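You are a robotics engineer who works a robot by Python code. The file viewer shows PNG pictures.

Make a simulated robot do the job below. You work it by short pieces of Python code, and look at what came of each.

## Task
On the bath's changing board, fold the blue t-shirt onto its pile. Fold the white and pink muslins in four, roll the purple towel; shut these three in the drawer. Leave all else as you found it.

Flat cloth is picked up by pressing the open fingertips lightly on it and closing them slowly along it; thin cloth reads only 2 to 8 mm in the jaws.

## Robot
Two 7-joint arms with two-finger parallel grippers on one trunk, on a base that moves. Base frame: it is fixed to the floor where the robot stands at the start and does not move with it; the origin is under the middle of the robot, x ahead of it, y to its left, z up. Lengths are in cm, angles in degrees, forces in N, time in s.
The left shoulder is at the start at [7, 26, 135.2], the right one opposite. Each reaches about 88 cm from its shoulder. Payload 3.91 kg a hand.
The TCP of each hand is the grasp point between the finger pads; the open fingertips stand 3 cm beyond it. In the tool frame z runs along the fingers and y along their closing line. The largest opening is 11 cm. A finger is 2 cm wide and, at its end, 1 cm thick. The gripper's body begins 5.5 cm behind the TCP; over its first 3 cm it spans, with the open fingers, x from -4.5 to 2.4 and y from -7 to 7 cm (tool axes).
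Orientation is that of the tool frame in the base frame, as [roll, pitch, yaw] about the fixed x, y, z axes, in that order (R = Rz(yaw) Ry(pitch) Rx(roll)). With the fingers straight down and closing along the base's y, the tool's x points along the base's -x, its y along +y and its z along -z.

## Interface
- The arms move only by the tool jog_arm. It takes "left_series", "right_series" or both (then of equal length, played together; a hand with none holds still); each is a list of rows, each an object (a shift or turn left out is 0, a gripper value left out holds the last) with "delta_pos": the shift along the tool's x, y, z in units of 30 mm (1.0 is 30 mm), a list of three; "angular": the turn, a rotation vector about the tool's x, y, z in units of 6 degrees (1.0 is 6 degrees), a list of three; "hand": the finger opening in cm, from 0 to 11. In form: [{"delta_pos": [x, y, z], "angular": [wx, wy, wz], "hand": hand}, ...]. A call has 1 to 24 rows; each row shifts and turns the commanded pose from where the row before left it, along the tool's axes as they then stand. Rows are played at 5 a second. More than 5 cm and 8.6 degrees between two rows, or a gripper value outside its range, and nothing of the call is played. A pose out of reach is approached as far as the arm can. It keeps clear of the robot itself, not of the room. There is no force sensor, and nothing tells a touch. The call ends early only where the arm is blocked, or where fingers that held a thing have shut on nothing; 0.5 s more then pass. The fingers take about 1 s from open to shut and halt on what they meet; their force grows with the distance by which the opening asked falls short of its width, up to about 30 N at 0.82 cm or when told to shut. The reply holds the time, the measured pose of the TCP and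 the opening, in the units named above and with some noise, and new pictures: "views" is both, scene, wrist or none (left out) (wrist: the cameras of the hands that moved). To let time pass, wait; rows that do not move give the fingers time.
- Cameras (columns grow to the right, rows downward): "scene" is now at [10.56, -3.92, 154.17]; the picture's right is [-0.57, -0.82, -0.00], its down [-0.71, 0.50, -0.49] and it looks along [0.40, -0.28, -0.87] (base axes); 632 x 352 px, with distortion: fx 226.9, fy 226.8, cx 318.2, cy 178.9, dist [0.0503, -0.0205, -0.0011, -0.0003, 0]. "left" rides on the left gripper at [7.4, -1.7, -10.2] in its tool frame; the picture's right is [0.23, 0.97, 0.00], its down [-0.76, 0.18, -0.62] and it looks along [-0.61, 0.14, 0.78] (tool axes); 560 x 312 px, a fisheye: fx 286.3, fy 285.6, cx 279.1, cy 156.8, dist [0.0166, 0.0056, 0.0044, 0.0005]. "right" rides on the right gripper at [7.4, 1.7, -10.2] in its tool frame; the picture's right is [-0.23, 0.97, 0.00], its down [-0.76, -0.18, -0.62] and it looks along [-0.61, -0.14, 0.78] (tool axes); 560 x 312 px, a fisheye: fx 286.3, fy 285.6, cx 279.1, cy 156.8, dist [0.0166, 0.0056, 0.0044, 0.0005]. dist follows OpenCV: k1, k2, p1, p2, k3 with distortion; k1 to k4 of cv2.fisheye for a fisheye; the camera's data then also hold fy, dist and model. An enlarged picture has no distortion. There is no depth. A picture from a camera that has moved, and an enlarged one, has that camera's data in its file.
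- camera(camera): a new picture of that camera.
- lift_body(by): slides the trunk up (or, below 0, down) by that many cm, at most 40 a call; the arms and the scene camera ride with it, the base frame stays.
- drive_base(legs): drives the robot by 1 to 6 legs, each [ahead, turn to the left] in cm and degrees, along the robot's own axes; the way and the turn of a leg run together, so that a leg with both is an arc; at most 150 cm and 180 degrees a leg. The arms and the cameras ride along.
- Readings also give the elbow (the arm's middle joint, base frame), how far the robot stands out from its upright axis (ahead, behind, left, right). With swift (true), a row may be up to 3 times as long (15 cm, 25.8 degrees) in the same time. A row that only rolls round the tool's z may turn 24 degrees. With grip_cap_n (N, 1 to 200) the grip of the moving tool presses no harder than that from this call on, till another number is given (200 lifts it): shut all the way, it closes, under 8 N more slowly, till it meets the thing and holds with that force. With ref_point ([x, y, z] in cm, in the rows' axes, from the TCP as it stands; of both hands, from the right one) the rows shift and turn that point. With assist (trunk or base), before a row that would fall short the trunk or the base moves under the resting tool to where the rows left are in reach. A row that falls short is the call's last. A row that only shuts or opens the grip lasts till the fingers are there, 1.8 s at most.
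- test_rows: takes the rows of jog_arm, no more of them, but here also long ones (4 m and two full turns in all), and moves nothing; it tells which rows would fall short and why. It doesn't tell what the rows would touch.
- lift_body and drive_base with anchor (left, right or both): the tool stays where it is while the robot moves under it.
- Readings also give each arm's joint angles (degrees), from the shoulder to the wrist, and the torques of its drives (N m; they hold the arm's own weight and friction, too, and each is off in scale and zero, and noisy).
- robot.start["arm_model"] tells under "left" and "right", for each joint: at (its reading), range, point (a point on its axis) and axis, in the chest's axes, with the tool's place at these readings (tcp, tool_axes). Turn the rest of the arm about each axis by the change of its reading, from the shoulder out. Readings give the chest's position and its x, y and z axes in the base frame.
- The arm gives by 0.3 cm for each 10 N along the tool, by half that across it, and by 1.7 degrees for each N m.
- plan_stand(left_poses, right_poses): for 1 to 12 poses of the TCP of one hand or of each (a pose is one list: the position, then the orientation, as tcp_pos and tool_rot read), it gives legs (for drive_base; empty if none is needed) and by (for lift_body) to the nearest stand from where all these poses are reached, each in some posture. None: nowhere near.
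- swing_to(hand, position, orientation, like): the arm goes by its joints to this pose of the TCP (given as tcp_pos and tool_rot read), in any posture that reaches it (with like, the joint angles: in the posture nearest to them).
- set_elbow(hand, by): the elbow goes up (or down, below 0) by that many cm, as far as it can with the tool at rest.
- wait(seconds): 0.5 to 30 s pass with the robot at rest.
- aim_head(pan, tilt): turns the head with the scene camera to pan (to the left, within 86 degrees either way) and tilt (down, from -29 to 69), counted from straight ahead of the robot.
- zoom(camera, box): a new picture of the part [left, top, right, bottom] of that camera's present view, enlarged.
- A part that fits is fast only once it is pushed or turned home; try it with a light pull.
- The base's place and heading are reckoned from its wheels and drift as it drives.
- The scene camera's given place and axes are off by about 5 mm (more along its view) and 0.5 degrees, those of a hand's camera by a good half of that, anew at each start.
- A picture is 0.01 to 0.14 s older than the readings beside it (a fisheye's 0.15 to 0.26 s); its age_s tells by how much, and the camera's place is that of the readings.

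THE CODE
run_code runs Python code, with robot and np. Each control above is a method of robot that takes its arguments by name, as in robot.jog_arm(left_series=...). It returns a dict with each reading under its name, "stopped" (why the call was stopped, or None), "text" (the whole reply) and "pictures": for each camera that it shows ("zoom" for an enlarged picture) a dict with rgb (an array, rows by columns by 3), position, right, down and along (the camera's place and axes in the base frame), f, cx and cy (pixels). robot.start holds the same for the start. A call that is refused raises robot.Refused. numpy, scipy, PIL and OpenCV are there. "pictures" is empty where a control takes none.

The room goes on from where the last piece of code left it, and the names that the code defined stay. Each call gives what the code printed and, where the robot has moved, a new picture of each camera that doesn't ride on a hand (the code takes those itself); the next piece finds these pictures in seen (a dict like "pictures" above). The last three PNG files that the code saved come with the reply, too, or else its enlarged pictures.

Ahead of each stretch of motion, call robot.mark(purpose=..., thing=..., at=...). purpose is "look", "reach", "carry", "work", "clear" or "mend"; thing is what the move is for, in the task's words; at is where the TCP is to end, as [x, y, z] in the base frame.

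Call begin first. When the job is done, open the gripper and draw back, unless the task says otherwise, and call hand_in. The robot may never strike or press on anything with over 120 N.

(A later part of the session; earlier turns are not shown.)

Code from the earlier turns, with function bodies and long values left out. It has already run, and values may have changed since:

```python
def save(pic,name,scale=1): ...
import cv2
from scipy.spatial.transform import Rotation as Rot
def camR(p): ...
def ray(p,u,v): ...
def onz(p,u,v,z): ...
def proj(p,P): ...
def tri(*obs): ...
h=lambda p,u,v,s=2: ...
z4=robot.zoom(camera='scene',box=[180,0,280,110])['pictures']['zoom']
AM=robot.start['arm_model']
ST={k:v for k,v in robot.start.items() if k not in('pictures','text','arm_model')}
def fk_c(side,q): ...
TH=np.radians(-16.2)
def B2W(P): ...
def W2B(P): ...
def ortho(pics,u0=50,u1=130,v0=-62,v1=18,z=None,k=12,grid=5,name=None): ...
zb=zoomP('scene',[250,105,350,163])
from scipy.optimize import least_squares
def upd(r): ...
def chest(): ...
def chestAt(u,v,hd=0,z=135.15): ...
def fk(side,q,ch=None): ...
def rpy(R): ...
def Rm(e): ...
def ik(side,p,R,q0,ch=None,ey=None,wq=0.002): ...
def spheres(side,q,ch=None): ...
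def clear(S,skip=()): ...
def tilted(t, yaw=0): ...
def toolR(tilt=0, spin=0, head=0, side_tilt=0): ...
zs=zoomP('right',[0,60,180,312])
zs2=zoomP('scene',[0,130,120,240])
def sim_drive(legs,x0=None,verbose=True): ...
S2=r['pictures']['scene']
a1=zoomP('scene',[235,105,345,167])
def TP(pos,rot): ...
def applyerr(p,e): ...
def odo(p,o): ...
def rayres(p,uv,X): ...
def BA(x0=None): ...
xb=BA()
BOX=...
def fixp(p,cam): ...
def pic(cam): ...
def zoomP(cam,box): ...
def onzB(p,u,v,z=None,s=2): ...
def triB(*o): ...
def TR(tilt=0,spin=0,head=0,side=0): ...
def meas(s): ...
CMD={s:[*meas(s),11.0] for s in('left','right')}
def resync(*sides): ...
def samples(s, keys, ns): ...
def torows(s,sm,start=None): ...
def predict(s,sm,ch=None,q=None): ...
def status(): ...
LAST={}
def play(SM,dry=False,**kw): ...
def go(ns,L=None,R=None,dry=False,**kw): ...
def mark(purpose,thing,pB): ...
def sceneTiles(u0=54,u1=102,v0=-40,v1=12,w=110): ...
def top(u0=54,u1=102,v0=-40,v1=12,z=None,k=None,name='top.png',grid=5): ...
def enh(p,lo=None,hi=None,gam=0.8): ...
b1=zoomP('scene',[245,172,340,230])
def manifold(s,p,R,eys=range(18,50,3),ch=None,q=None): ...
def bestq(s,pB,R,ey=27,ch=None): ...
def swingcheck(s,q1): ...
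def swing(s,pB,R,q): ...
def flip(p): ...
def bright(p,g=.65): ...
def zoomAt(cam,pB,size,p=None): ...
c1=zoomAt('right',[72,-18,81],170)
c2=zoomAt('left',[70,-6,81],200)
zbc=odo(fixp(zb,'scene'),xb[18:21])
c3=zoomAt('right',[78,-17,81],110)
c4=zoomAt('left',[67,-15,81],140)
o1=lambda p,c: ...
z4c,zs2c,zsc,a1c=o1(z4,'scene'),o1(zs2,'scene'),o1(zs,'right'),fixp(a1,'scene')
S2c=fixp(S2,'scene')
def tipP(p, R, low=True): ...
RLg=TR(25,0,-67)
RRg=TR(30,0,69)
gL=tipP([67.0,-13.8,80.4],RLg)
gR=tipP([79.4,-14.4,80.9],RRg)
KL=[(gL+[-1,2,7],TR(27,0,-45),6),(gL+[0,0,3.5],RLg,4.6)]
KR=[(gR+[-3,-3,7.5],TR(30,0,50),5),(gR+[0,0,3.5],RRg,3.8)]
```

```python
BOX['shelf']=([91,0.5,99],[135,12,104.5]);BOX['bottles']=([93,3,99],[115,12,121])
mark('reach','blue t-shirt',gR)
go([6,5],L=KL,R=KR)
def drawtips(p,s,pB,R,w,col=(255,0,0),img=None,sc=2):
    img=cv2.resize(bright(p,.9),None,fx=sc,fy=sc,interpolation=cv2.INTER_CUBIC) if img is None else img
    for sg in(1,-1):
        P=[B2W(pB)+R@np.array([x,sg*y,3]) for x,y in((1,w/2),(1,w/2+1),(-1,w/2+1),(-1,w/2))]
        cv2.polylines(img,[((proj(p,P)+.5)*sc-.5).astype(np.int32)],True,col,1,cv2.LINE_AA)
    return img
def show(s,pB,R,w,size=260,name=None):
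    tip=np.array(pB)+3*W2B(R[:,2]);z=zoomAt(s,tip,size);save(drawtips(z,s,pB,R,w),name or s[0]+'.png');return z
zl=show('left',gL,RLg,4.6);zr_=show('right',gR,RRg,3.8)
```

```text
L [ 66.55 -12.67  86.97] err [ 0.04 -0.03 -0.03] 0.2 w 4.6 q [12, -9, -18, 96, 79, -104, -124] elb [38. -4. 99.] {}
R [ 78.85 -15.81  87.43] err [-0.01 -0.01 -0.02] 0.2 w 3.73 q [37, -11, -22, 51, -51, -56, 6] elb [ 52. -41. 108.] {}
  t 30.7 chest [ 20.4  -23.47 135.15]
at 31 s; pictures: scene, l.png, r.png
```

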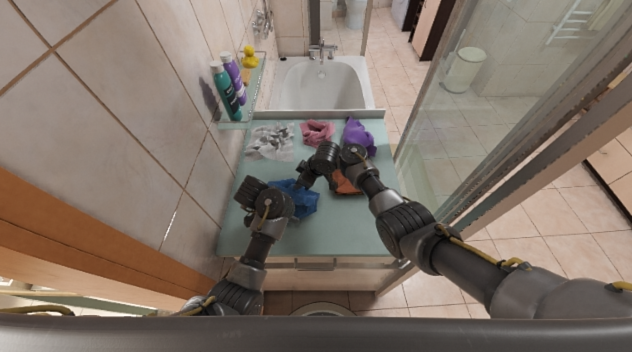

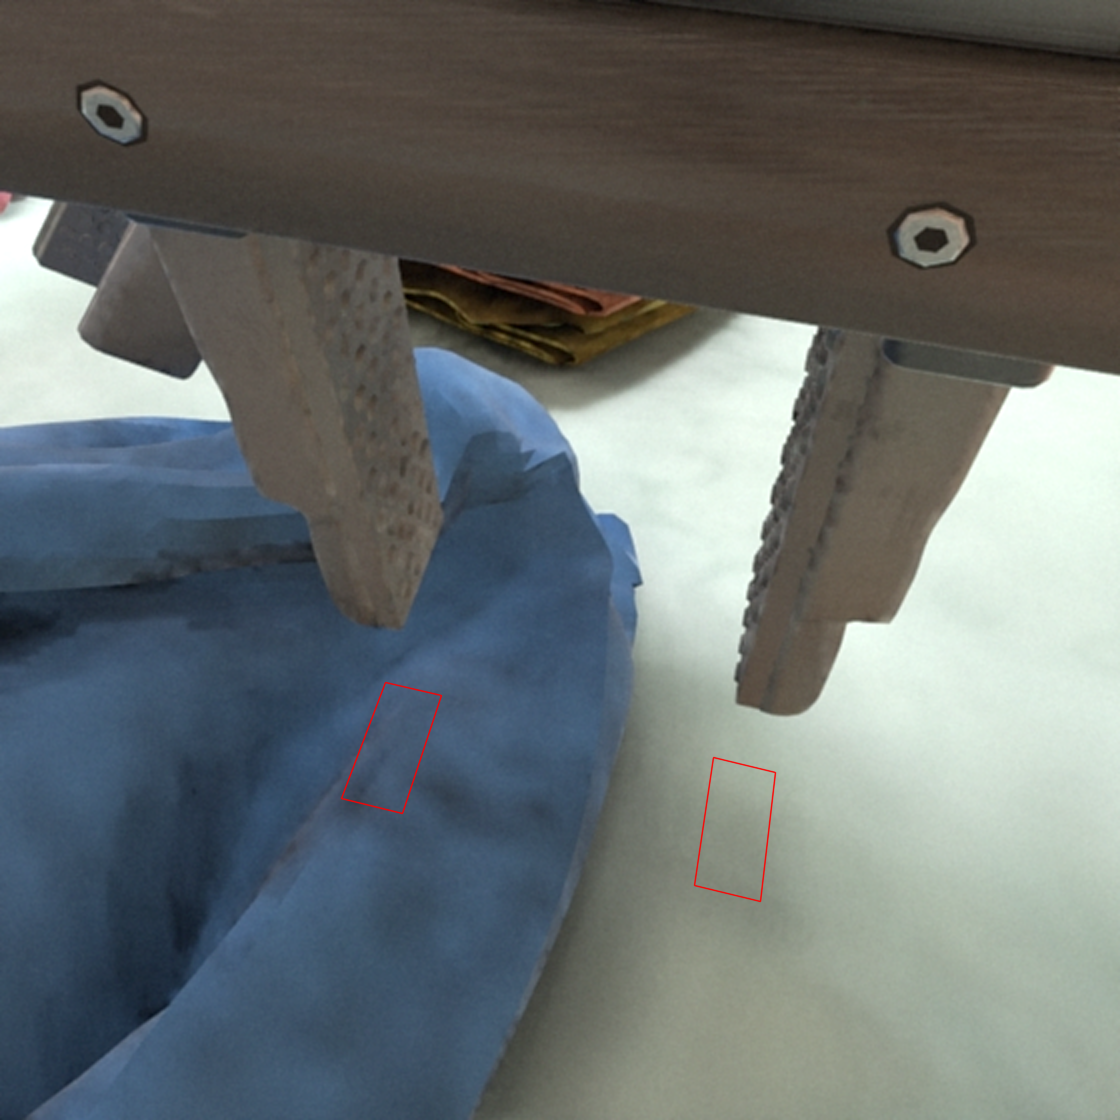

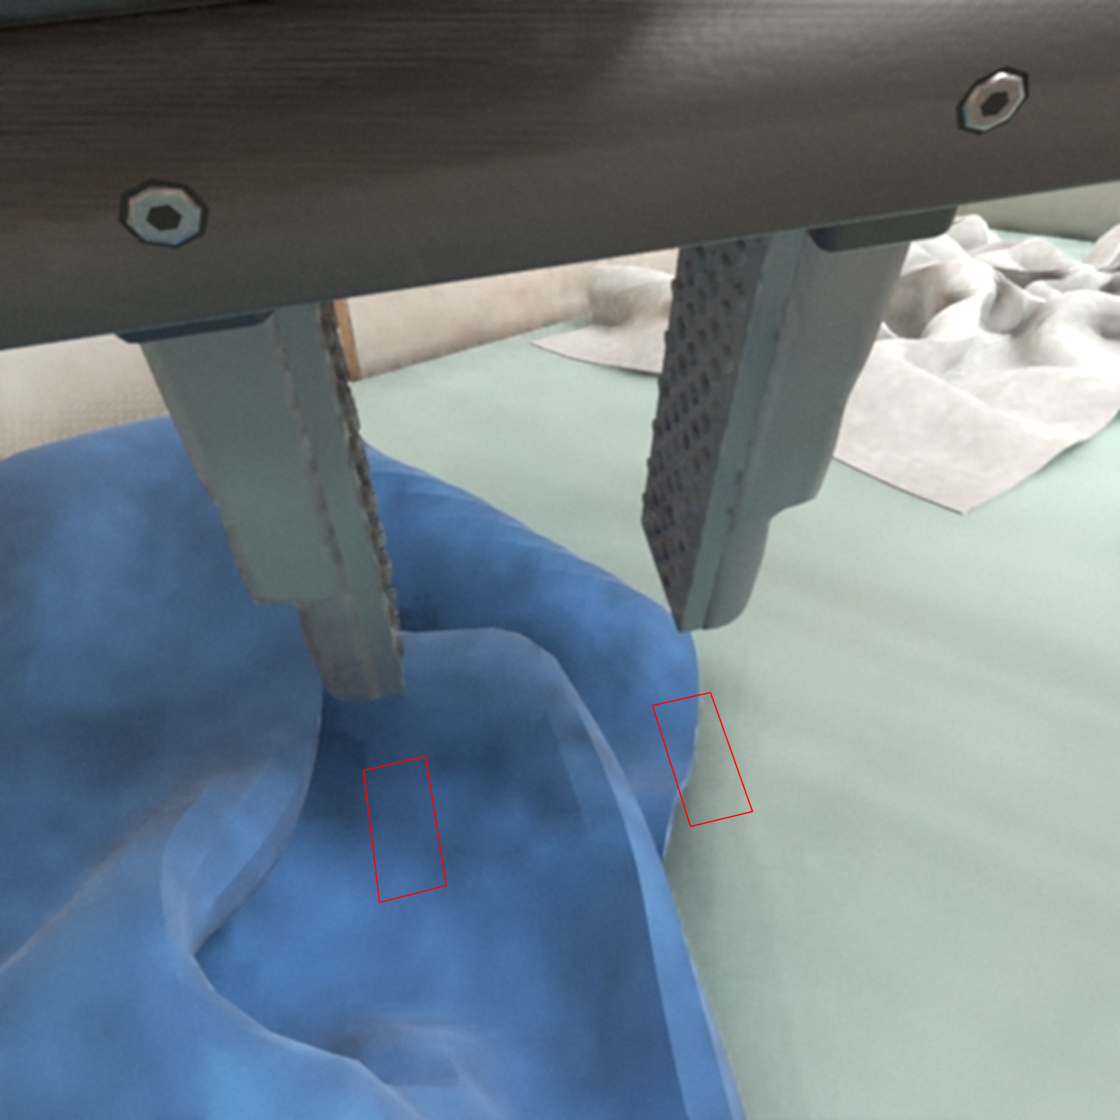

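```python
mark('reach','blue t-shirt',gR)
gL=gL+[-0.2,0,0]
go([4,1,6,2],L=[(gL,None,4.6,'s'),(None,None,4.6),(None,None,0),(None,None,0)],R=[(gR,None,3.8,'s'),(None,None,3.8),(None,None,0),(None,None,0)])
def hands(size=300,sides=('left','right')):
    ims=[]
    for s in sides:
        p,R=meas(s);z=zoomAt(s,W2B(p+3*R[:,2]),size);LAST[s]=z;ims.append(bright(z,.9))
    save(np.hstack(ims),'hands.png',1.4)
hands()
```

```text
STOPPED: None ["left hand out of reach, approached as far as the arm can: row 1 (row 1: the arm would meet the robot's body; short by 0.7 cm and 0.0 degrees)"]
L [ 66.56 -12.66  86.88] err [0. 0. 0.] 0.0 w 4.6 q [12, -9, -18, 96, 79, -104, -124] elb [38. -5. 99.] {}
R [ 78.83 -15.78  86.58] err [0. 0. 0.] 0.0 w 3.73 q [38, -11, -23, 50, -49, -55, 5] elb [ 52. -41. 108.] {}
  t 31.3 chest [ 20.38 -23.47 135.15]
at 31 s; pictures: scene, hands.png
```

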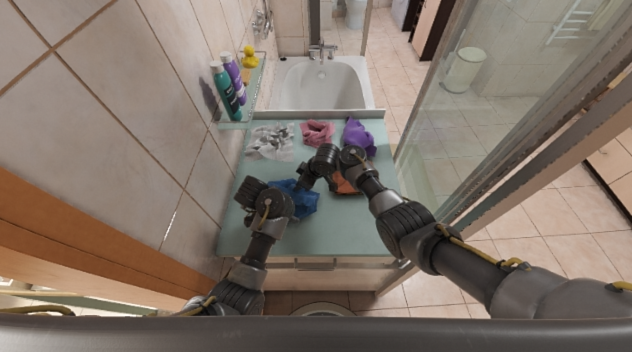

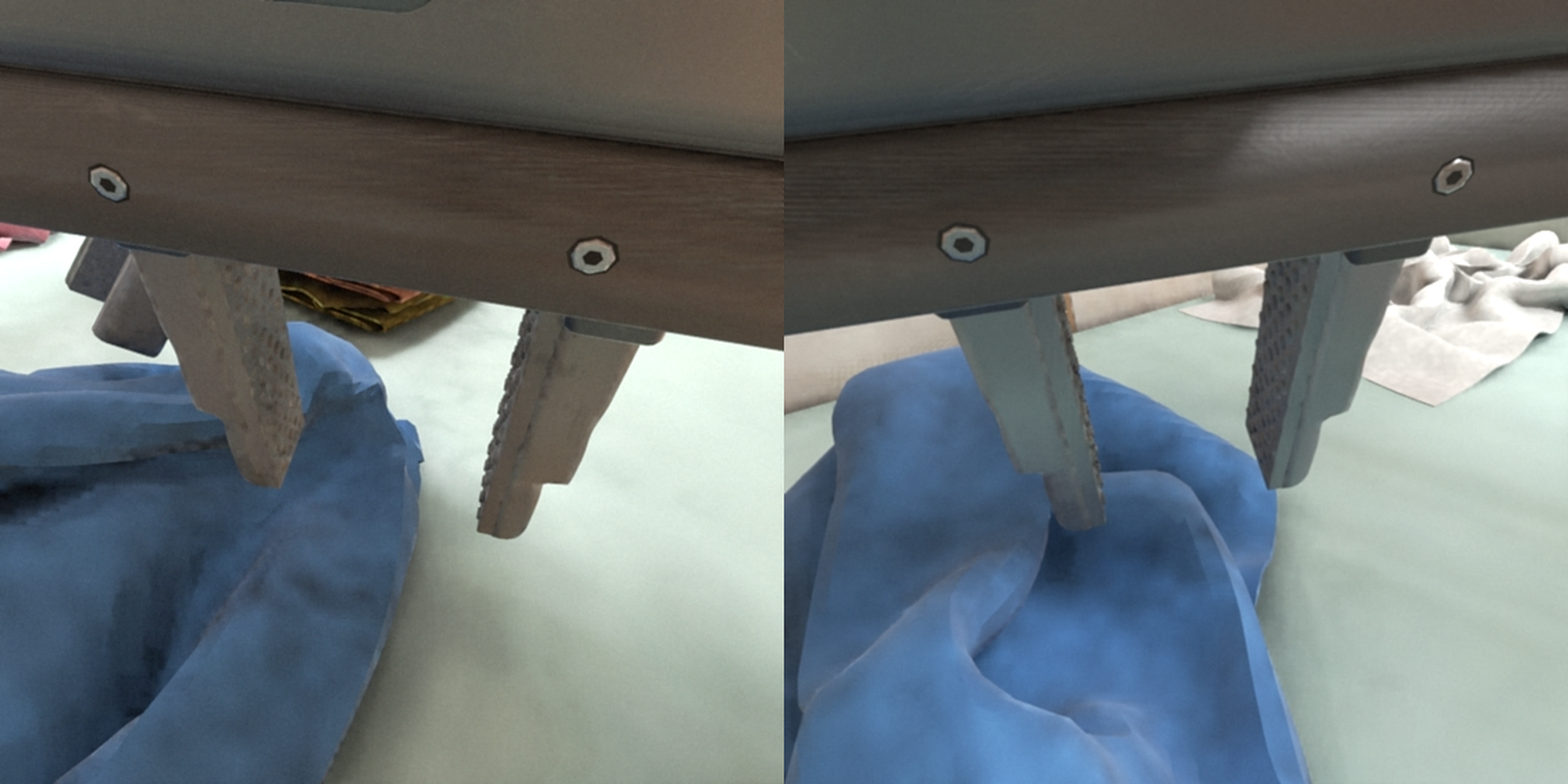

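```python
CMD['left'][2]=4.6;CMD['right'][2]=3.8
def ik2(side,p,R,q0,ch=None,wq=0.01):
    rg=np.array(AM[side]['range'],float);c,C=chest() if ch is None else ch;sg=1 if side=='left' else -1
    q0=np.clip(q0,rg[:,0]+1.01,rg[:,1]-1.01)
    def f(q):
        pp,RR,pts,_=fk(side,q,(c,C));e=C.T@(pts[3]-c)
        lim=19.5-max(0,e[0]-19)*.3
        return [*(pp-p),*(Rot.from_matrix(RR@R.T).as_rotvec()*40),*(wq*(q-q0)),.5*max(0,lim-sg*e[1])]
    s=least_squares(f,q0,bounds=(rg[:,0]+1,rg[:,1]-1));return s.x,float(np.linalg.norm(s.fun[:6]))
def predict(s,sm,ch=None,q=None):
    q=np.array(ST[s+'_joint angles'] if q is None else q,float);worst={};emax=0;Q=[]
    for p,R,g in sm:
        q,e=ik2(s,p,R,q,ch);emax=max(emax,e);Q.append(q);S=spheres(s,q,ch)
        for k,(d,j) in clear(S[:-2]).items():
            if d<worst.get(k,(99,))[0]: worst[k]=(d,j)
    return Q,emax,{k:v for k,v in worst.items() if v[0]<3.5}
def play(SM,dry=False,force=False,quiet=False,**kw):
    rows={s:torows(s,sm) for s,sm in SM.items()};n=len(next(iter(rows.values())))
    mx=max(np.linalg.norm(r['delta_pos'])*3 for s in rows for r in rows[s]);ma=max(np.linalg.norm(r['angular'])*6 for s in rows for r in rows[s])
    bad=False;out=['rows %d max step %.1f cm %.1f deg'%(n,mx,ma)]
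    for s,sm in SM.items():
        Q,e,w=predict(s,sm);Q=np.array(Q);dq=np.abs(np.diff(np.vstack([ST[s+'_joint angles'],Q]),axis=0)).max()
        out.append('  %s q %s ikerr %.2f dq %.0f maxJ5 %.0f elb %s %s'%(s,Q[-1].round(0).astype(int).tolist(),e,dq,np.abs(Q[:,4]).max(),W2B(fk(s,Q[-1])[2][3]).round(0),w))
        if any(v[0]<0.3 for k,v in w.items() if k not in('pile',)): bad=True
    k=int(np.ceil(n/24))
    if k==1: tr=rows
    else: tr={s:torows(s,[sm[i] for i in sorted(set(range(n-1,-1,-k)))]) for s,sm in SM.items()}
    t=robot.test_rows(**{s+'_series':tr[s] for s in tr})['text'];out.append('  test: '+t)
    if 'short' in t: bad=True
    if dry or bad or not quiet: print('\n'.join(out))
    if dry: return not bad
    if bad and not force: raise RuntimeError('NOT PLAYED')
    for i in range(0,n,24):
        r=upd(robot.jog_arm(**{s+'_series':rows[s][i:i+24] for s in rows},**kw));LAST['r']=r
        if r['stopped'] or 'short' in r['text']:
            print('STOPPED:',r['stopped'],[ln for ln in r['text'].split('\n') if 'short' in ln])
            for s in SM: CMD[s][2]=0 if ST[s+'_width']<1.2 else ST[s+'_width']
            resync(*SM);status();raise RuntimeError('stopped')
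    for s,sm in SM.items(): CMD[s]=list(sm[-1])
    status();return True
for tl,hd_ in((22,-25),(22,-10),(12,-25),(30,-25)):
    R_=TR(tl,-67-hd_,hd_);g=tipP([66.9,-13.8,80.8],R_,low=False)
    print(tl,hd_,g,bestq('left',g,R_,ey=23))
    go([4,3],L=[(g+[0,0,2.5],R_),(g,R_)],dry=True)
```

```text
22 -25 [ 65.88 -13.33  83.58] (array([  0.04,  -2.18, -19.73, 102.02,  -0.1 , -80.87, -47.42]), 0.0018985929176299847)
rows 7 max step 1.1 cm 5.8 deg
  left q [0, -8, -22, 101, 36, -80, -83] ikerr 0.13 dq 14 maxJ5 83 elb [30. -4. 98.] {}
  test: left hand would fall short: row 5 (row 5: the arm would meet the robot's body; short by 0.6 cm and 0.0 degrees; another posture of the arm reaches the last pose; with assist the robot looks for a place from which the rows are in reach)
22 -10 [ 65.79 -13.6   83.58] (array([  4.71,   0.16, -37.89,  99.16,  47.42, -80.11, -76.81]), 0.008982068425673702)
rows 7 max step 1.1 cm 7.6 deg
  left q [4, -7, -32, 97, 63, -76, -100] ikerr 0.03 dq 10 maxJ5 83 elb [33. -4. 98.] {}
  test: every row is in reach
12 -25 [ 66.33 -13.54  83.73] (array([  5.85,  -2.93, -21.8 ,  97.38,   1.83, -91.9 , -46.77]), 0.0009711323917755782)
rows 7 max step 1.1 cm 6.1 deg
  left q [14, -3, -39, 90, 75, -93, -102] ikerr 0.01 dq 11 maxJ5 79 elb [39. -1. 99.] {'wall': (3.2, 5)}
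  test: every row is in reach
30 -25 [ 65.54 -13.17  83.4 ] (array([ -4.9 ,  -3.35, -16.41, 104.19,  -1.11, -70.79, -50.83]), 0.00015870425258308562)
rows 7 max step 1.0 cm 6.8 deg
  left q [-6, -8, -13, 104, 6, -71, -63] ikerr 1.41 dq 78 maxJ5 83 elb [26. -3. 98.] {}
  test: left hand would fall short: row 1, 2, 3, 4, 5, 6, 7 (row 1: the arm would meet the robot's body; short by 0.3 cm and 4.0 degrees; another posture of the arm reaches the last pose; with assist the robot looks for a place from which the rows are in reach)
at 31 s; pictures: scene
```

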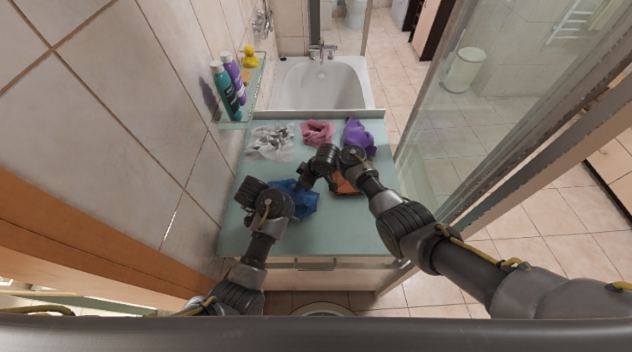

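```python
RLg=TR(20,-57,-10);gL=tipP([66.9,-13.8,80.7],RLg,low=False)
mark('reach','blue t-shirt',gL)
go([4,3,1,6,2],L=[(gL+[0,0,2.6],RLg,4.6),(gL,None,4.6,'s'),(None,None,4.6),(None,None,0),(None,None,0)],
   R=[(gR+[0,0,1.5],None,3.8),(gR,None,3.8,'s'),(None,None,3.8),(None,None,0),(None,None,0)])
hands()
```

```text
rows 16 max step 1.2 cm 7.4 deg
  left q [6, -6, -35, 96, 67, -79, -100] ikerr 0.03 dq 12 maxJ5 83 elb [34. -3. 98.] {}
  right q [38, -11, -25, 44, -44, -50, 1] ikerr 0.00 dq 1 maxJ5 49 elb [ 52. -41. 108.] {'pile': (3.3, 15)}
  test: every row is in reach
L [ 65.88 -13.54  83.57] err [-0.01  0.08  0.05] 0.4 w 0.28 q [6, -3, -37, 96, 62, -81, -92] elb [34. -1. 98.] {}
R [ 78.87 -15.8   84.04] err [ 0.01 -0.    0.09] 0.3 w 0.23 q [38, -11, -25, 45, -44, -50, 1] elb [ 52. -41. 108.] {'pile': (3.3, 15)}
  t 36.0 chest [ 20.32 -23.46 135.17]
at 36 s; pictures: scene, hands.png
```

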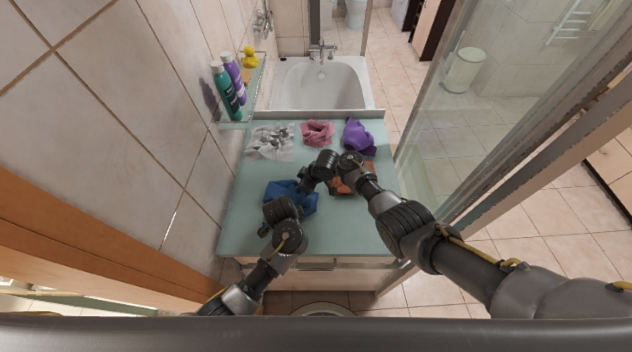

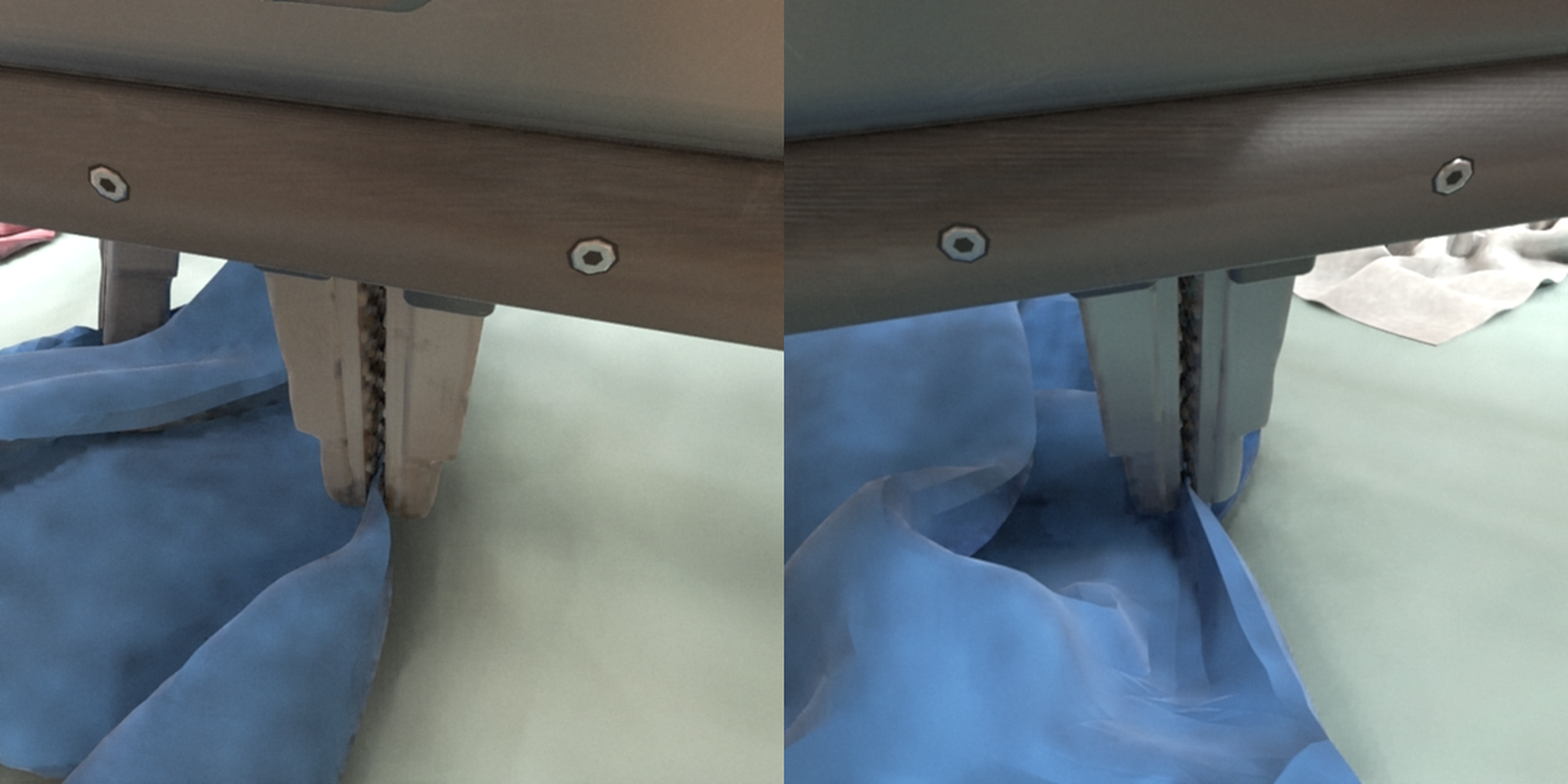

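```python
KL=[([67.5,-11.5,91],TR(38,-65,-12)),([70,-7,102],TR(58,-78,-10)),([73,-4,115],TR(75,-88,-8))]
KR=[([78.5,-17.5,91.5],TR(38,-18,55)),([76,-21,102],TR(56,-58,40)),([73.5,-23,115],TR(72,-92,30))]
go([7,8,9],L=KL,R=KR,dry=True)
```

```text
rows 24 max step 1.8 cm 7.5 deg
  left q [8, 10, -23, 137, 27, -66, -97] ikerr 0.01 dq 3 maxJ5 61 elb [35.  8. 98.] {'wall': (1.1, 5)}
  right q [13, -8, -28, 124, -2, -67, 93] ikerr 0.01 dq 7 maxJ5 46 elb [ 38. -43.  99.] {}
  test: every row is in reach
at 36 s; pictures: scene
```

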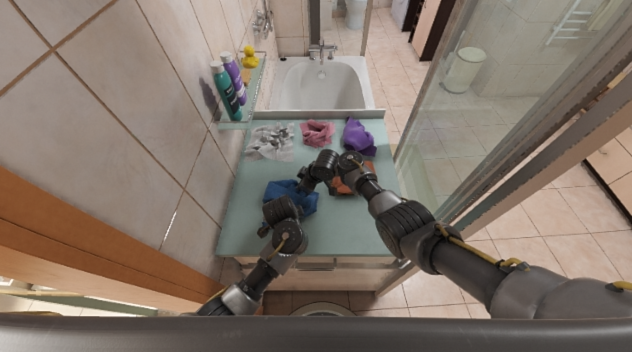

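```python
for hd_ in(-15,-22):
    KL=[([67.5,-11.5,91],TR(38,-63,-14)),([70,-7.5,102],TR(58,-88-hd_,hd_)),([73,-4.5,115],TR(75,-96-hd_,hd_))]
    go([7,8,9],L=KL,R=KR,dry=True)
```

```text
rows 24 max step 1.8 cm 7.5 deg
  left q [9, 16, -9, 137, -28, -63, -41] ikerr 0.02 dq 9 maxJ5 61 elb [ 36.  12. 100.] {'wall': (-3.9, 7)}
  right q [13, -8, -28, 124, -2, -67, 93] ikerr 0.01 dq 7 maxJ5 46 elb [ 38. -43.  99.] {}
  test: every row is in reach
rows 24 max step 1.8 cm 7.5 deg
  left q [13, 12, 5, 136, -62, -54, -14] ikerr 0.05 dq 19 maxJ5 62 elb [ 39.  11. 100.] {'wall': (-4.0, 7)}
  right q [13, -8, -28, 124, -2, -67, 93] ikerr 0.01 dq 7 maxJ5 46 elb [ 38. -43.  99.] {}
  test: every row is in reach
at 36 s; pictures: scene
```

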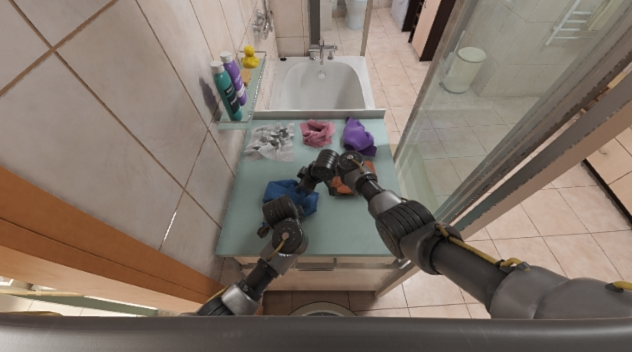

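```python
for hd_ in(-3,3):
    KL=[([67.5,-11.5,91],TR(38,-65,-12)),([70,-7.5,102],TR(58,-88-hd_+5,hd_-5)),([73,-4.5,115],TR(75,-96-hd_,hd_))]
    go([7,8,9],L=KL,R=KR,dry=True)
```

```text
rows 24 max step 1.8 cm 7.5 deg
  left q [8, -5, -24, 137, 51, -63, -136] ikerr 0.01 dq 5 maxJ5 61 elb [35. -2. 98.] {}
  right q [13, -8, -28, 124, -2, -67, 93] ikerr 0.01 dq 7 maxJ5 46 elb [ 38. -43.  99.] {}
  test: every row is in reach
rows 24 max step 1.8 cm 7.5 deg
  left q [12, -8, -30, 136, 73, -55, -159] ikerr 0.01 dq 5 maxJ5 73 elb [38. -4. 99.] {}
  right q [13, -8, -28, 124, -2, -67, 93] ikerr 0.01 dq 7 maxJ5 46 elb [ 38. -43.  99.] {}
  test: every row is in reach
at 36 s; pictures: scene
```

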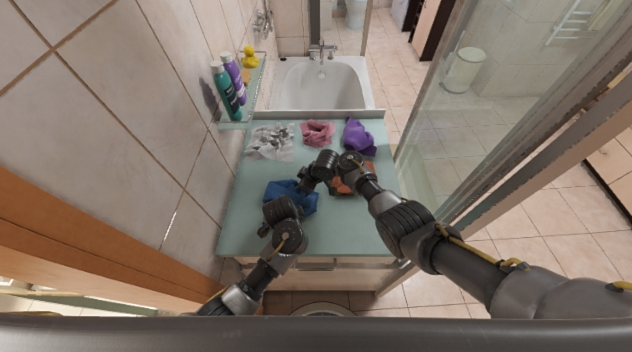

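```python
KL=[([67.5,-11.5,91],TR(38,-65,-12)),([70.5,-7.2,104],TR(61,-80,-8))]
KR=[([78.5,-17.5,91.5],TR(38,-18,55)),([75.7,-21.2,104],TR(59,-63,38))]
mark('work','blue t-shirt',[75.7,-21.2,104])
go([7,9],L=KL,R=KR)
hands()
def sview(pB=(75,-14,90),size=200,name='sv.png'):
    z=zoomAt('scene',pB,size);save(z,name,2);LAST['sv']=z;return z
sview();
```

```text
rows 16 max step 1.9 cm 8.3 deg
  left q [2, 7, -33, 130, 45, -64, -103] ikerr 0.01 dq 3 maxJ5 61 elb [31.  5. 98.] {}
  right q [14, -8, -18, 108, -33, -63, 80] ikerr 0.00 dq 8 maxJ5 48 elb [ 39. -43. 100.] {}
  test: every row is in reach
L [ 70.39  -7.11 103.99] err [-0.11  0.09 -0.01] 0.2 w 0.25 q [2, 7, -32, 130, 44, -64, -103] elb [31.  5. 98.] {}
R [ 75.6  -21.17 103.99] err [-0.1   0.03 -0.01] 0.2 w 0.23 q [14, -8, -19, 108, -32, -63, 81] elb [ 39. -44. 100.] {}
  t 39.9 chest [ 20.34 -23.45 135.2 ]
at 40 s; pictures: scene, hands.png, sv.png
```

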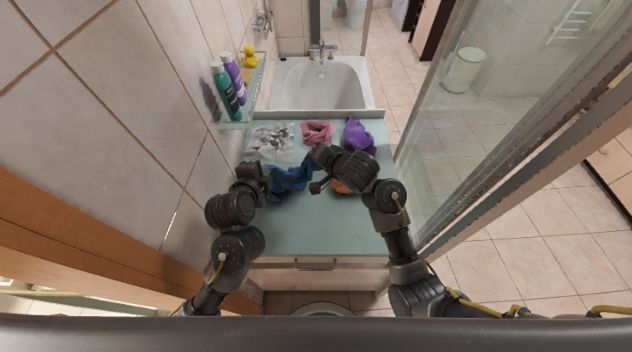

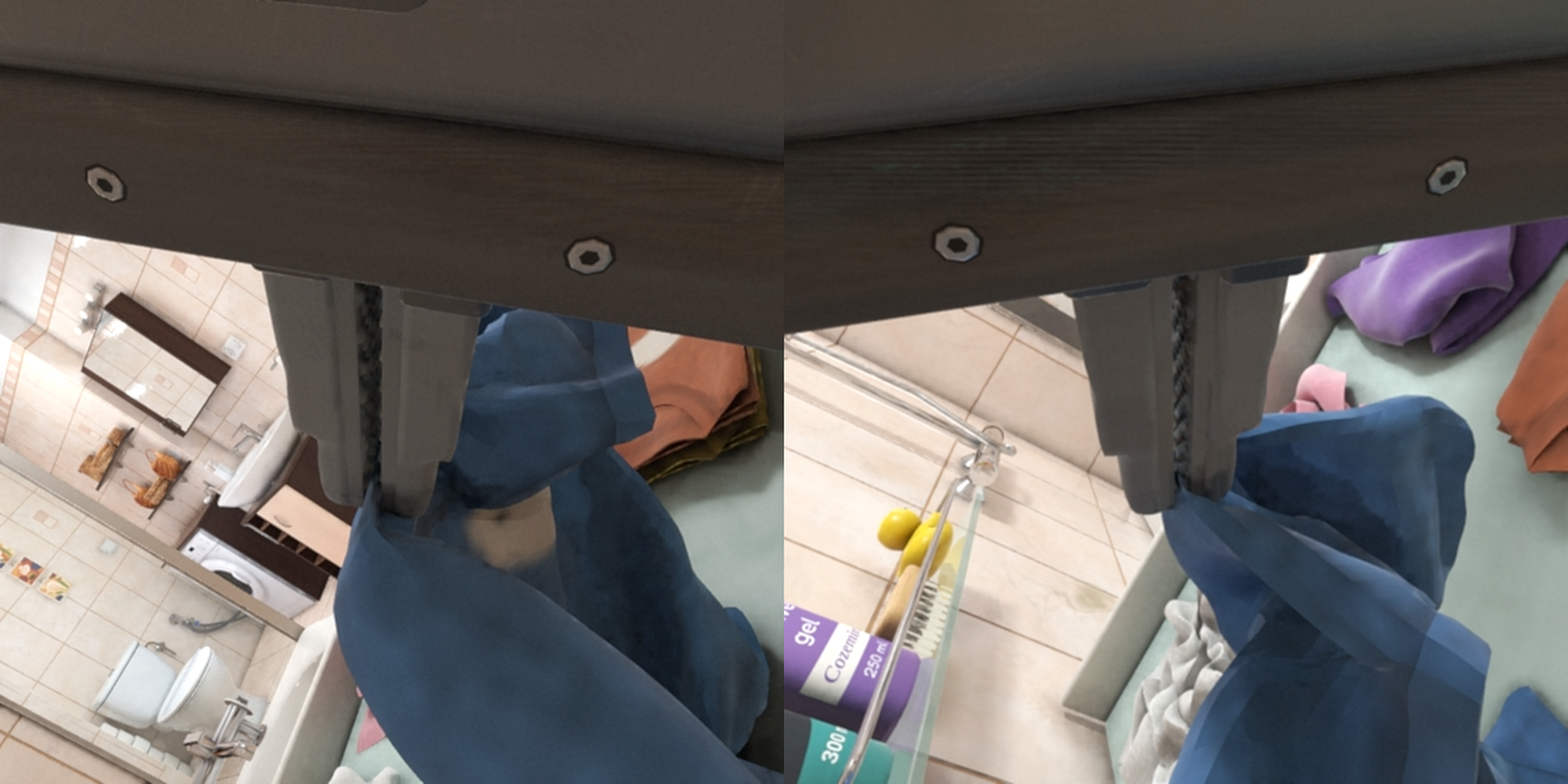

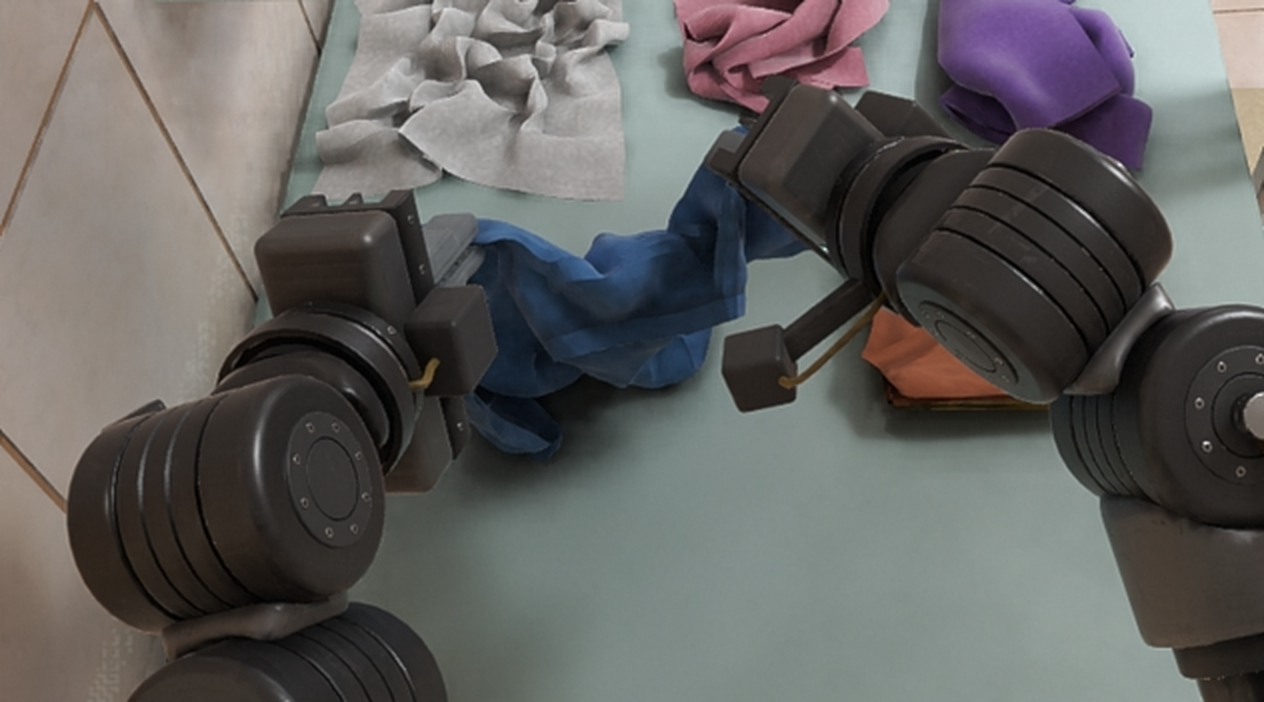

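```python
KL=[([74,-3.2,117],TR(78,-88,-4))]
KR=[([74.3,-25.5,117],TR(76,-92,27))]
mark('work','blue t-shirt',[74.3,-25.5,117])
go([10],L=KL,R=KR)
Lp=flip(pic('left'));Rp=flip(pic('right'));save(np.vstack([bright(Lp,.8),bright(Rp,.8)]),'hands.png',2)
sview((75,-14,103),200);
```

```text
rows 10 max step 1.8 cm 4.9 deg
  left q [11, 5, -27, 137, 47, -64, -117] ikerr 0.00 dq 3 maxJ5 48 elb [38.  4. 99.] {'wall': (2.1, 5)}
  right q [13, -8, -25, 127, -2, -65, 91] ikerr 0.01 dq 6 maxJ5 33 elb [ 38. -43.  99.] {}
  test: every row is in reach
L [ 73.88  -3.19 116.99] err [-0.12  0.01 -0.01] 0.3 w 0.25 q [11, 6, -27, 137, 46, -64, -116] elb [37.  5. 99.] {'wall': (1.6, 5)}
R [ 74.23 -25.51 117.04] err [-0.07 -0.01  0.04] 0.1 w 0.21 q [13, -8, -26, 127, 0, -66, 91] elb [ 38. -43.  99.] {}
  t 43.0 chest [ 20.37 -23.47 135.13]
at 44 s; pictures: scene, hands.png, sv.png
```

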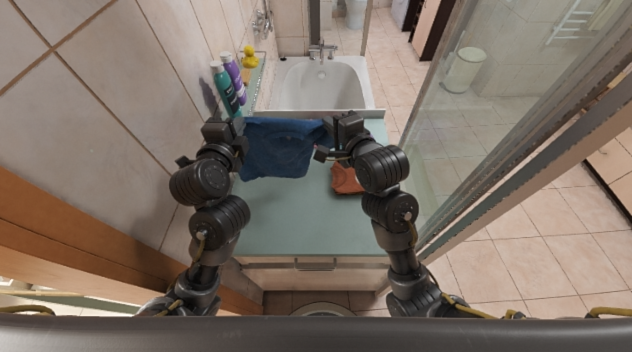

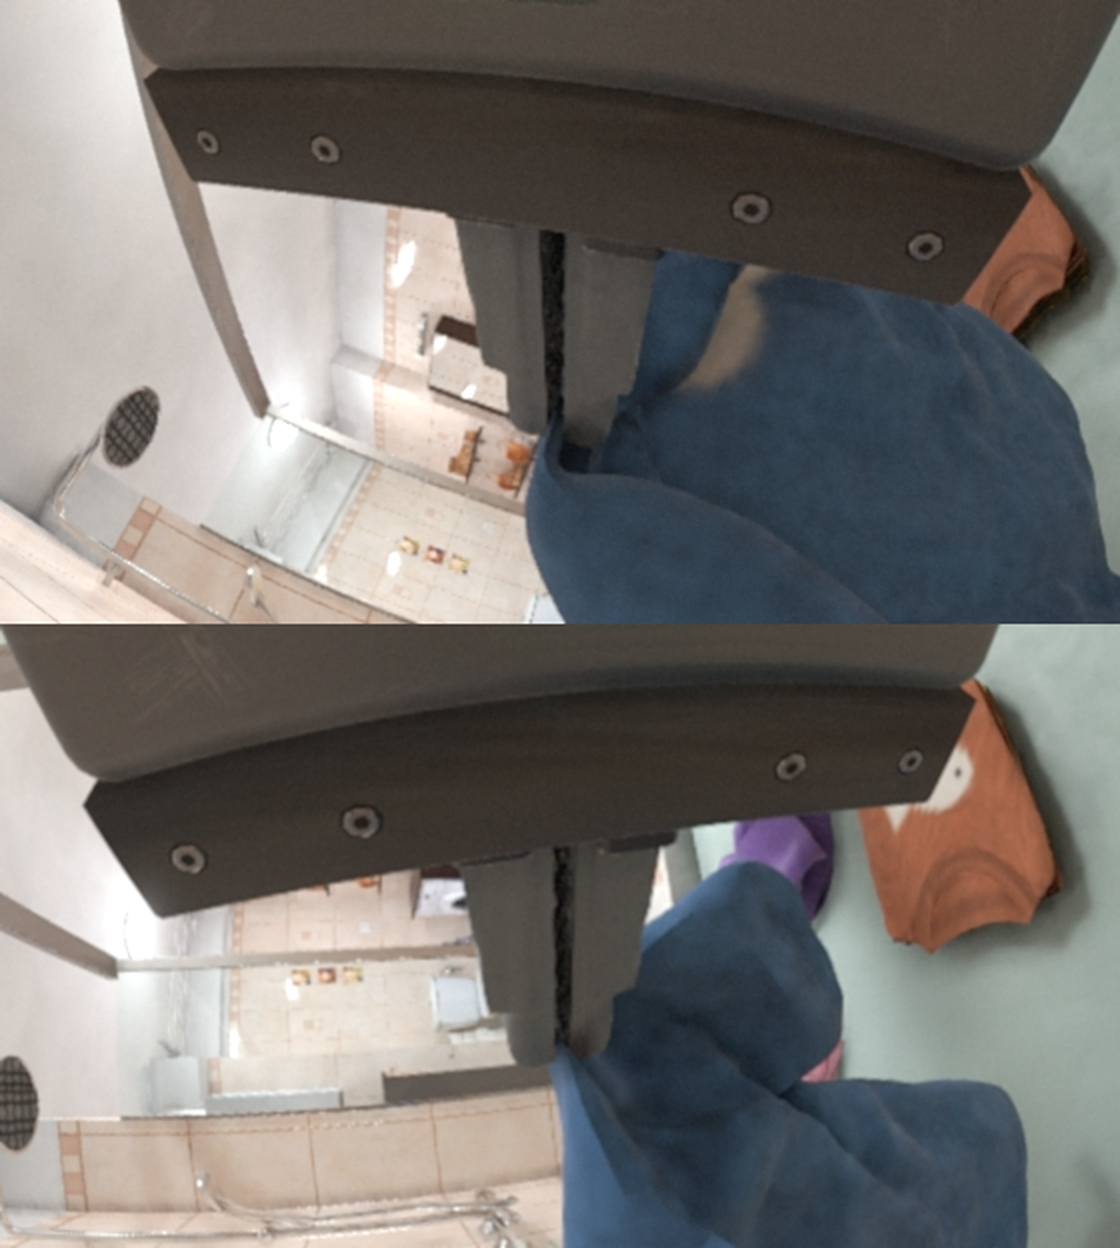

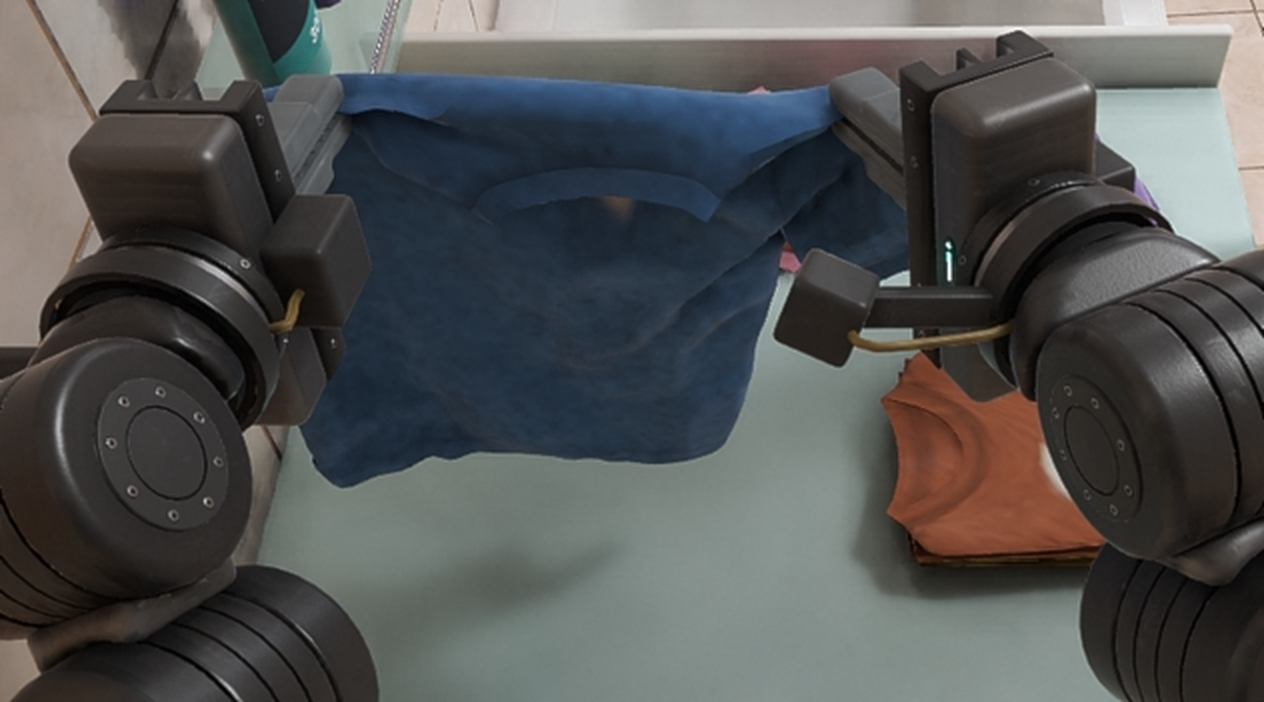

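```python
sv=LAST['sv']
def onu(p,x,y,u,s=2):
    o=W2B(p['position']);d=W2B(ray(*h(p,x,y,s)));return o+d*(u-o[0])/d[0]
for x,y in[(560,458),(720,450),(345,487),(305,430),(780,240),(600,200),(480,220),(712,220),(880,275)]:
    print((x,y),onu(sv,x,y,77),onu(sv,x,y,75))
d1=flip(zoomP('right',[0,0,312,312]));save(bright(d1,.7),'d1.png',1.5)
d2=flip(zoomP('left',[0,0,312,312]));save(bright(d2,.7),'d2.png',1.5)
d3=zoomP('scene',[200,105,350,190]);save(bright(d3,.7),'d3.png',2)
```

```text
(560, 458) [77.   -8.95 91.8 ] [75.   -9.6  94.63]
(720, 450) [ 77.   -17.54  92.42] [ 75.   -17.8   95.23]
(345, 487) [77.    3.31 89.18] [75.    2.11 92.13]
(305, 430) [77.    3.91 94.48] [75.    2.69 97.2 ]
(780, 240) [ 77.   -21.21 108.26] [ 75.   -21.3  110.35]
(600, 200) [ 77.   -13.64 110.79] [ 75.   -14.07 112.77]
(480, 220) [ 77.    -8.29 109.67] [ 75.    -8.96 111.69]
(712, 220) [ 77.   -18.32 109.53] [ 75.   -18.54 111.56]
(880, 275) [ 77.   -25.66 105.94] [ 75.   -25.55 108.13]
at 44 s; pictures: d1.png, d2.png, d3.png
```

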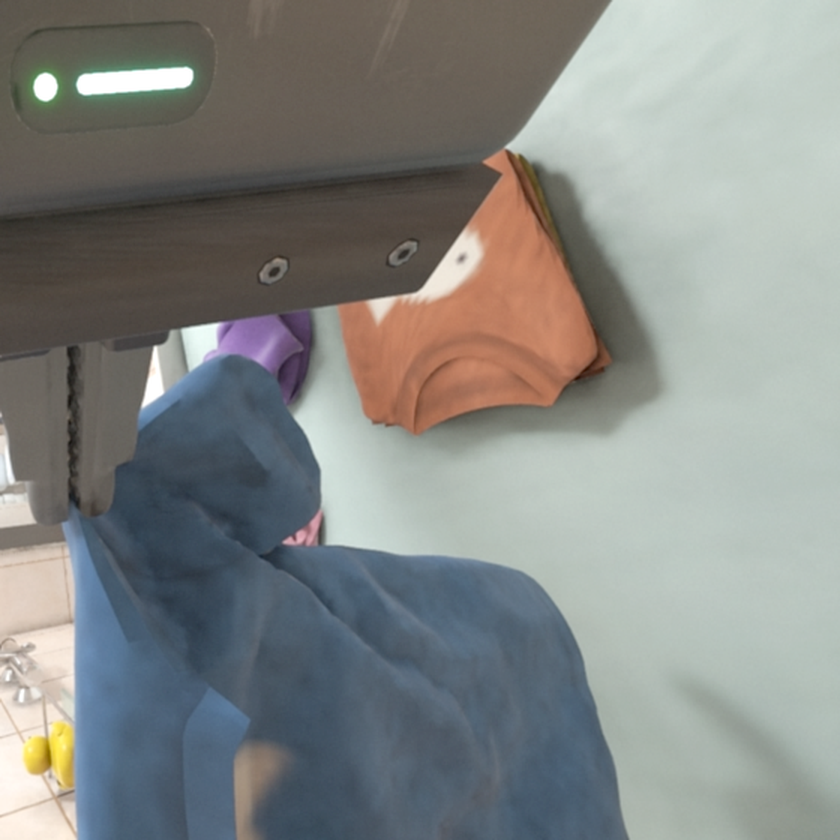

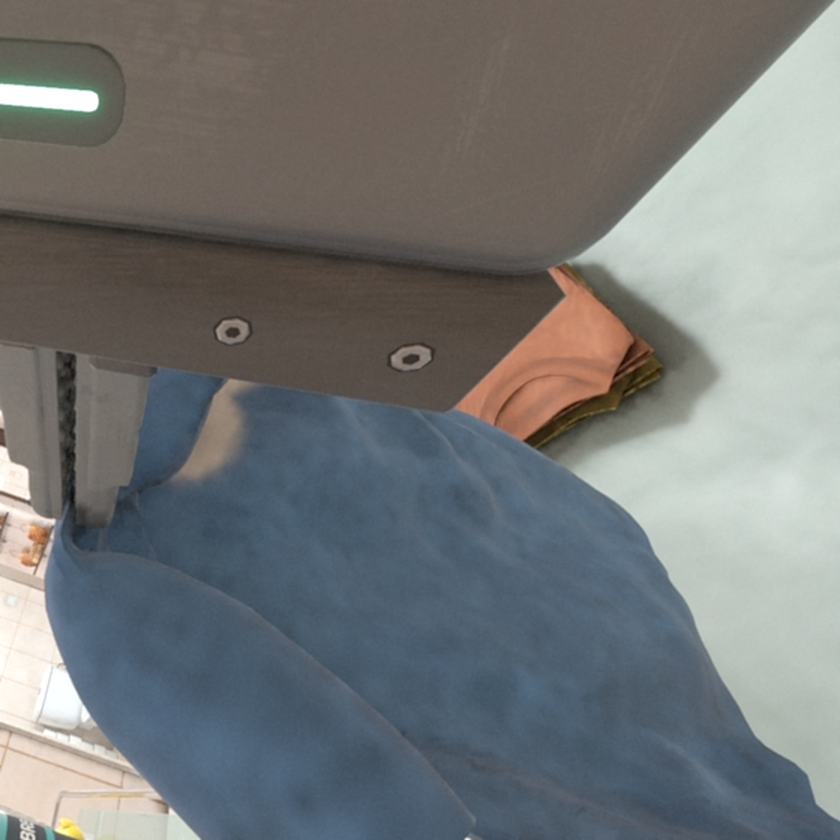

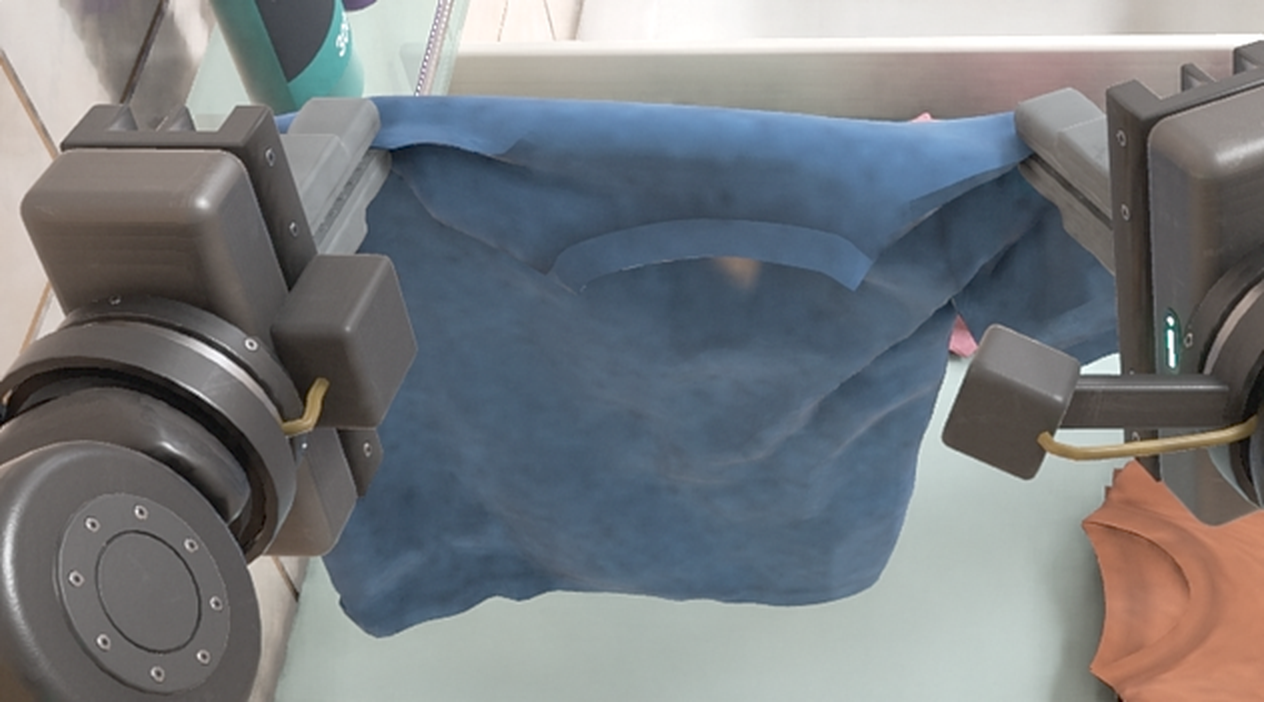

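```python
def tk(tip,R,*a): return (tipP(tip,R,low=False),R,*a)
def lay(hl):
    KL=[tk([84,-3.6,112],TR(70,-88,hl[0])),tk([86.5,-3.8,104.5],TR(62,-88,hl[1])),tk([78,-3.8,95],TR(54,-88,hl[2])),tk([68,-3.6,89],TR(50,-86,hl[3])),tk([60,-3.6,86.5],TR(50,-85,hl[4]))]
    KR=[tk([84,-24.4,112],TR(70,-95,24)),tk([86.5,-24.6,104.5],TR(62,-100,24)),tk([78,-24.6,95],TR(54,-104,26)),tk([68,-24.4,89],TR(50,-110,32)),tk([60,-24.4,86.5],TR(50,-115,36))]
    return KL,KR
for hl in([-2,-2,-3,-5,-8],[0,0,-2,-5,-8]):
    KL,KR=lay(hl);go([5,4,6,5,4],L=KL,R=KR,dry=True)
```

```text
rows 24 max step 2.5 cm 2.6 deg
  left q [-25, 12, -22, 124, 18, -47, -86] ikerr 0.01 dq 5 maxJ5 46 elb [ 14.  10. 100.] {'wall': (-0.1, 5)}
  right q [-18, -1, -26, 116, -5, -51, 105] ikerr 0.00 dq 4 maxJ5 5 elb [ 18. -47.  98.] {}
  test: every row is in reach
rows 24 max step 2.5 cm 2.6 deg
  left q [-26, 9, -18, 124, 13, -47, -87] ikerr 0.01 dq 5 maxJ5 48 elb [ 14.   8. 100.] {'wall': (2.2, 5)}
  right q [-18, -1, -26, 116, -5, -51, 105] ikerr 0.00 dq 4 maxJ5 5 elb [ 18. -47.  98.] {}
  test: every row is in reach
at 44 s; pictures: scene
```

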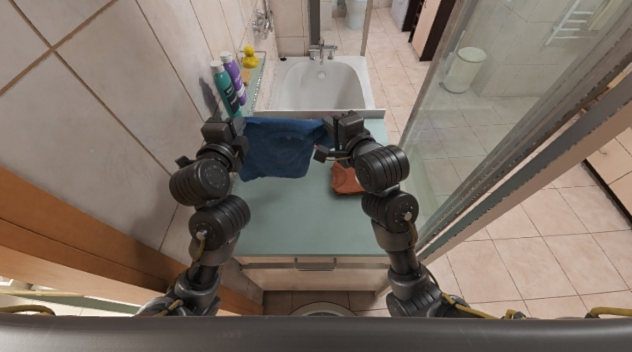

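```python
KL,KR=lay([2,2,-1,-5,-8])
mark('work','blue t-shirt',KR[-1][0])
go([5,4,6,5,4],L=KL,R=KR)
Lp=flip(pic('left'));Rp=flip(pic('right'));save(np.vstack([bright(Lp,.8),bright(Rp,.8)]),'hands.png',1.5)
_=top(52,100,-38,12,z=80.3)
```

```text
rows 24 max step 2.5 cm 2.6 deg
  left q [-27, 7, -15, 124, 10, -47, -88] ikerr 0.01 dq 5 maxJ5 52 elb [ 13.   6. 100.] {'wall': (2.9, 5)}
  right q [-18, -1, -26, 116, -5, -51, 105] ikerr 0.00 dq 4 maxJ5 5 elb [ 18. -47.  98.] {}
  test: every row is in reach
L [57.71 -3.2  88.38] err [-0.01  0.08 -0.05] 0.1 w 0.25 q [-27, 7, -16, 124, 11, -46, -88] elb [ 13.   7. 100.] {'wall': (3.4, 15)}
R [ 58.14 -25.7   88.46] err [-0.    0.05  0.03] 0.2 w 0.21 q [-18, 0, -27, 116, -4, -51, 105] elb [ 18. -48.  98.] {}
  t 49.5 chest [ 20.36 -23.42 135.17]
at 50 s; pictures: scene, hands.png, top.png
```

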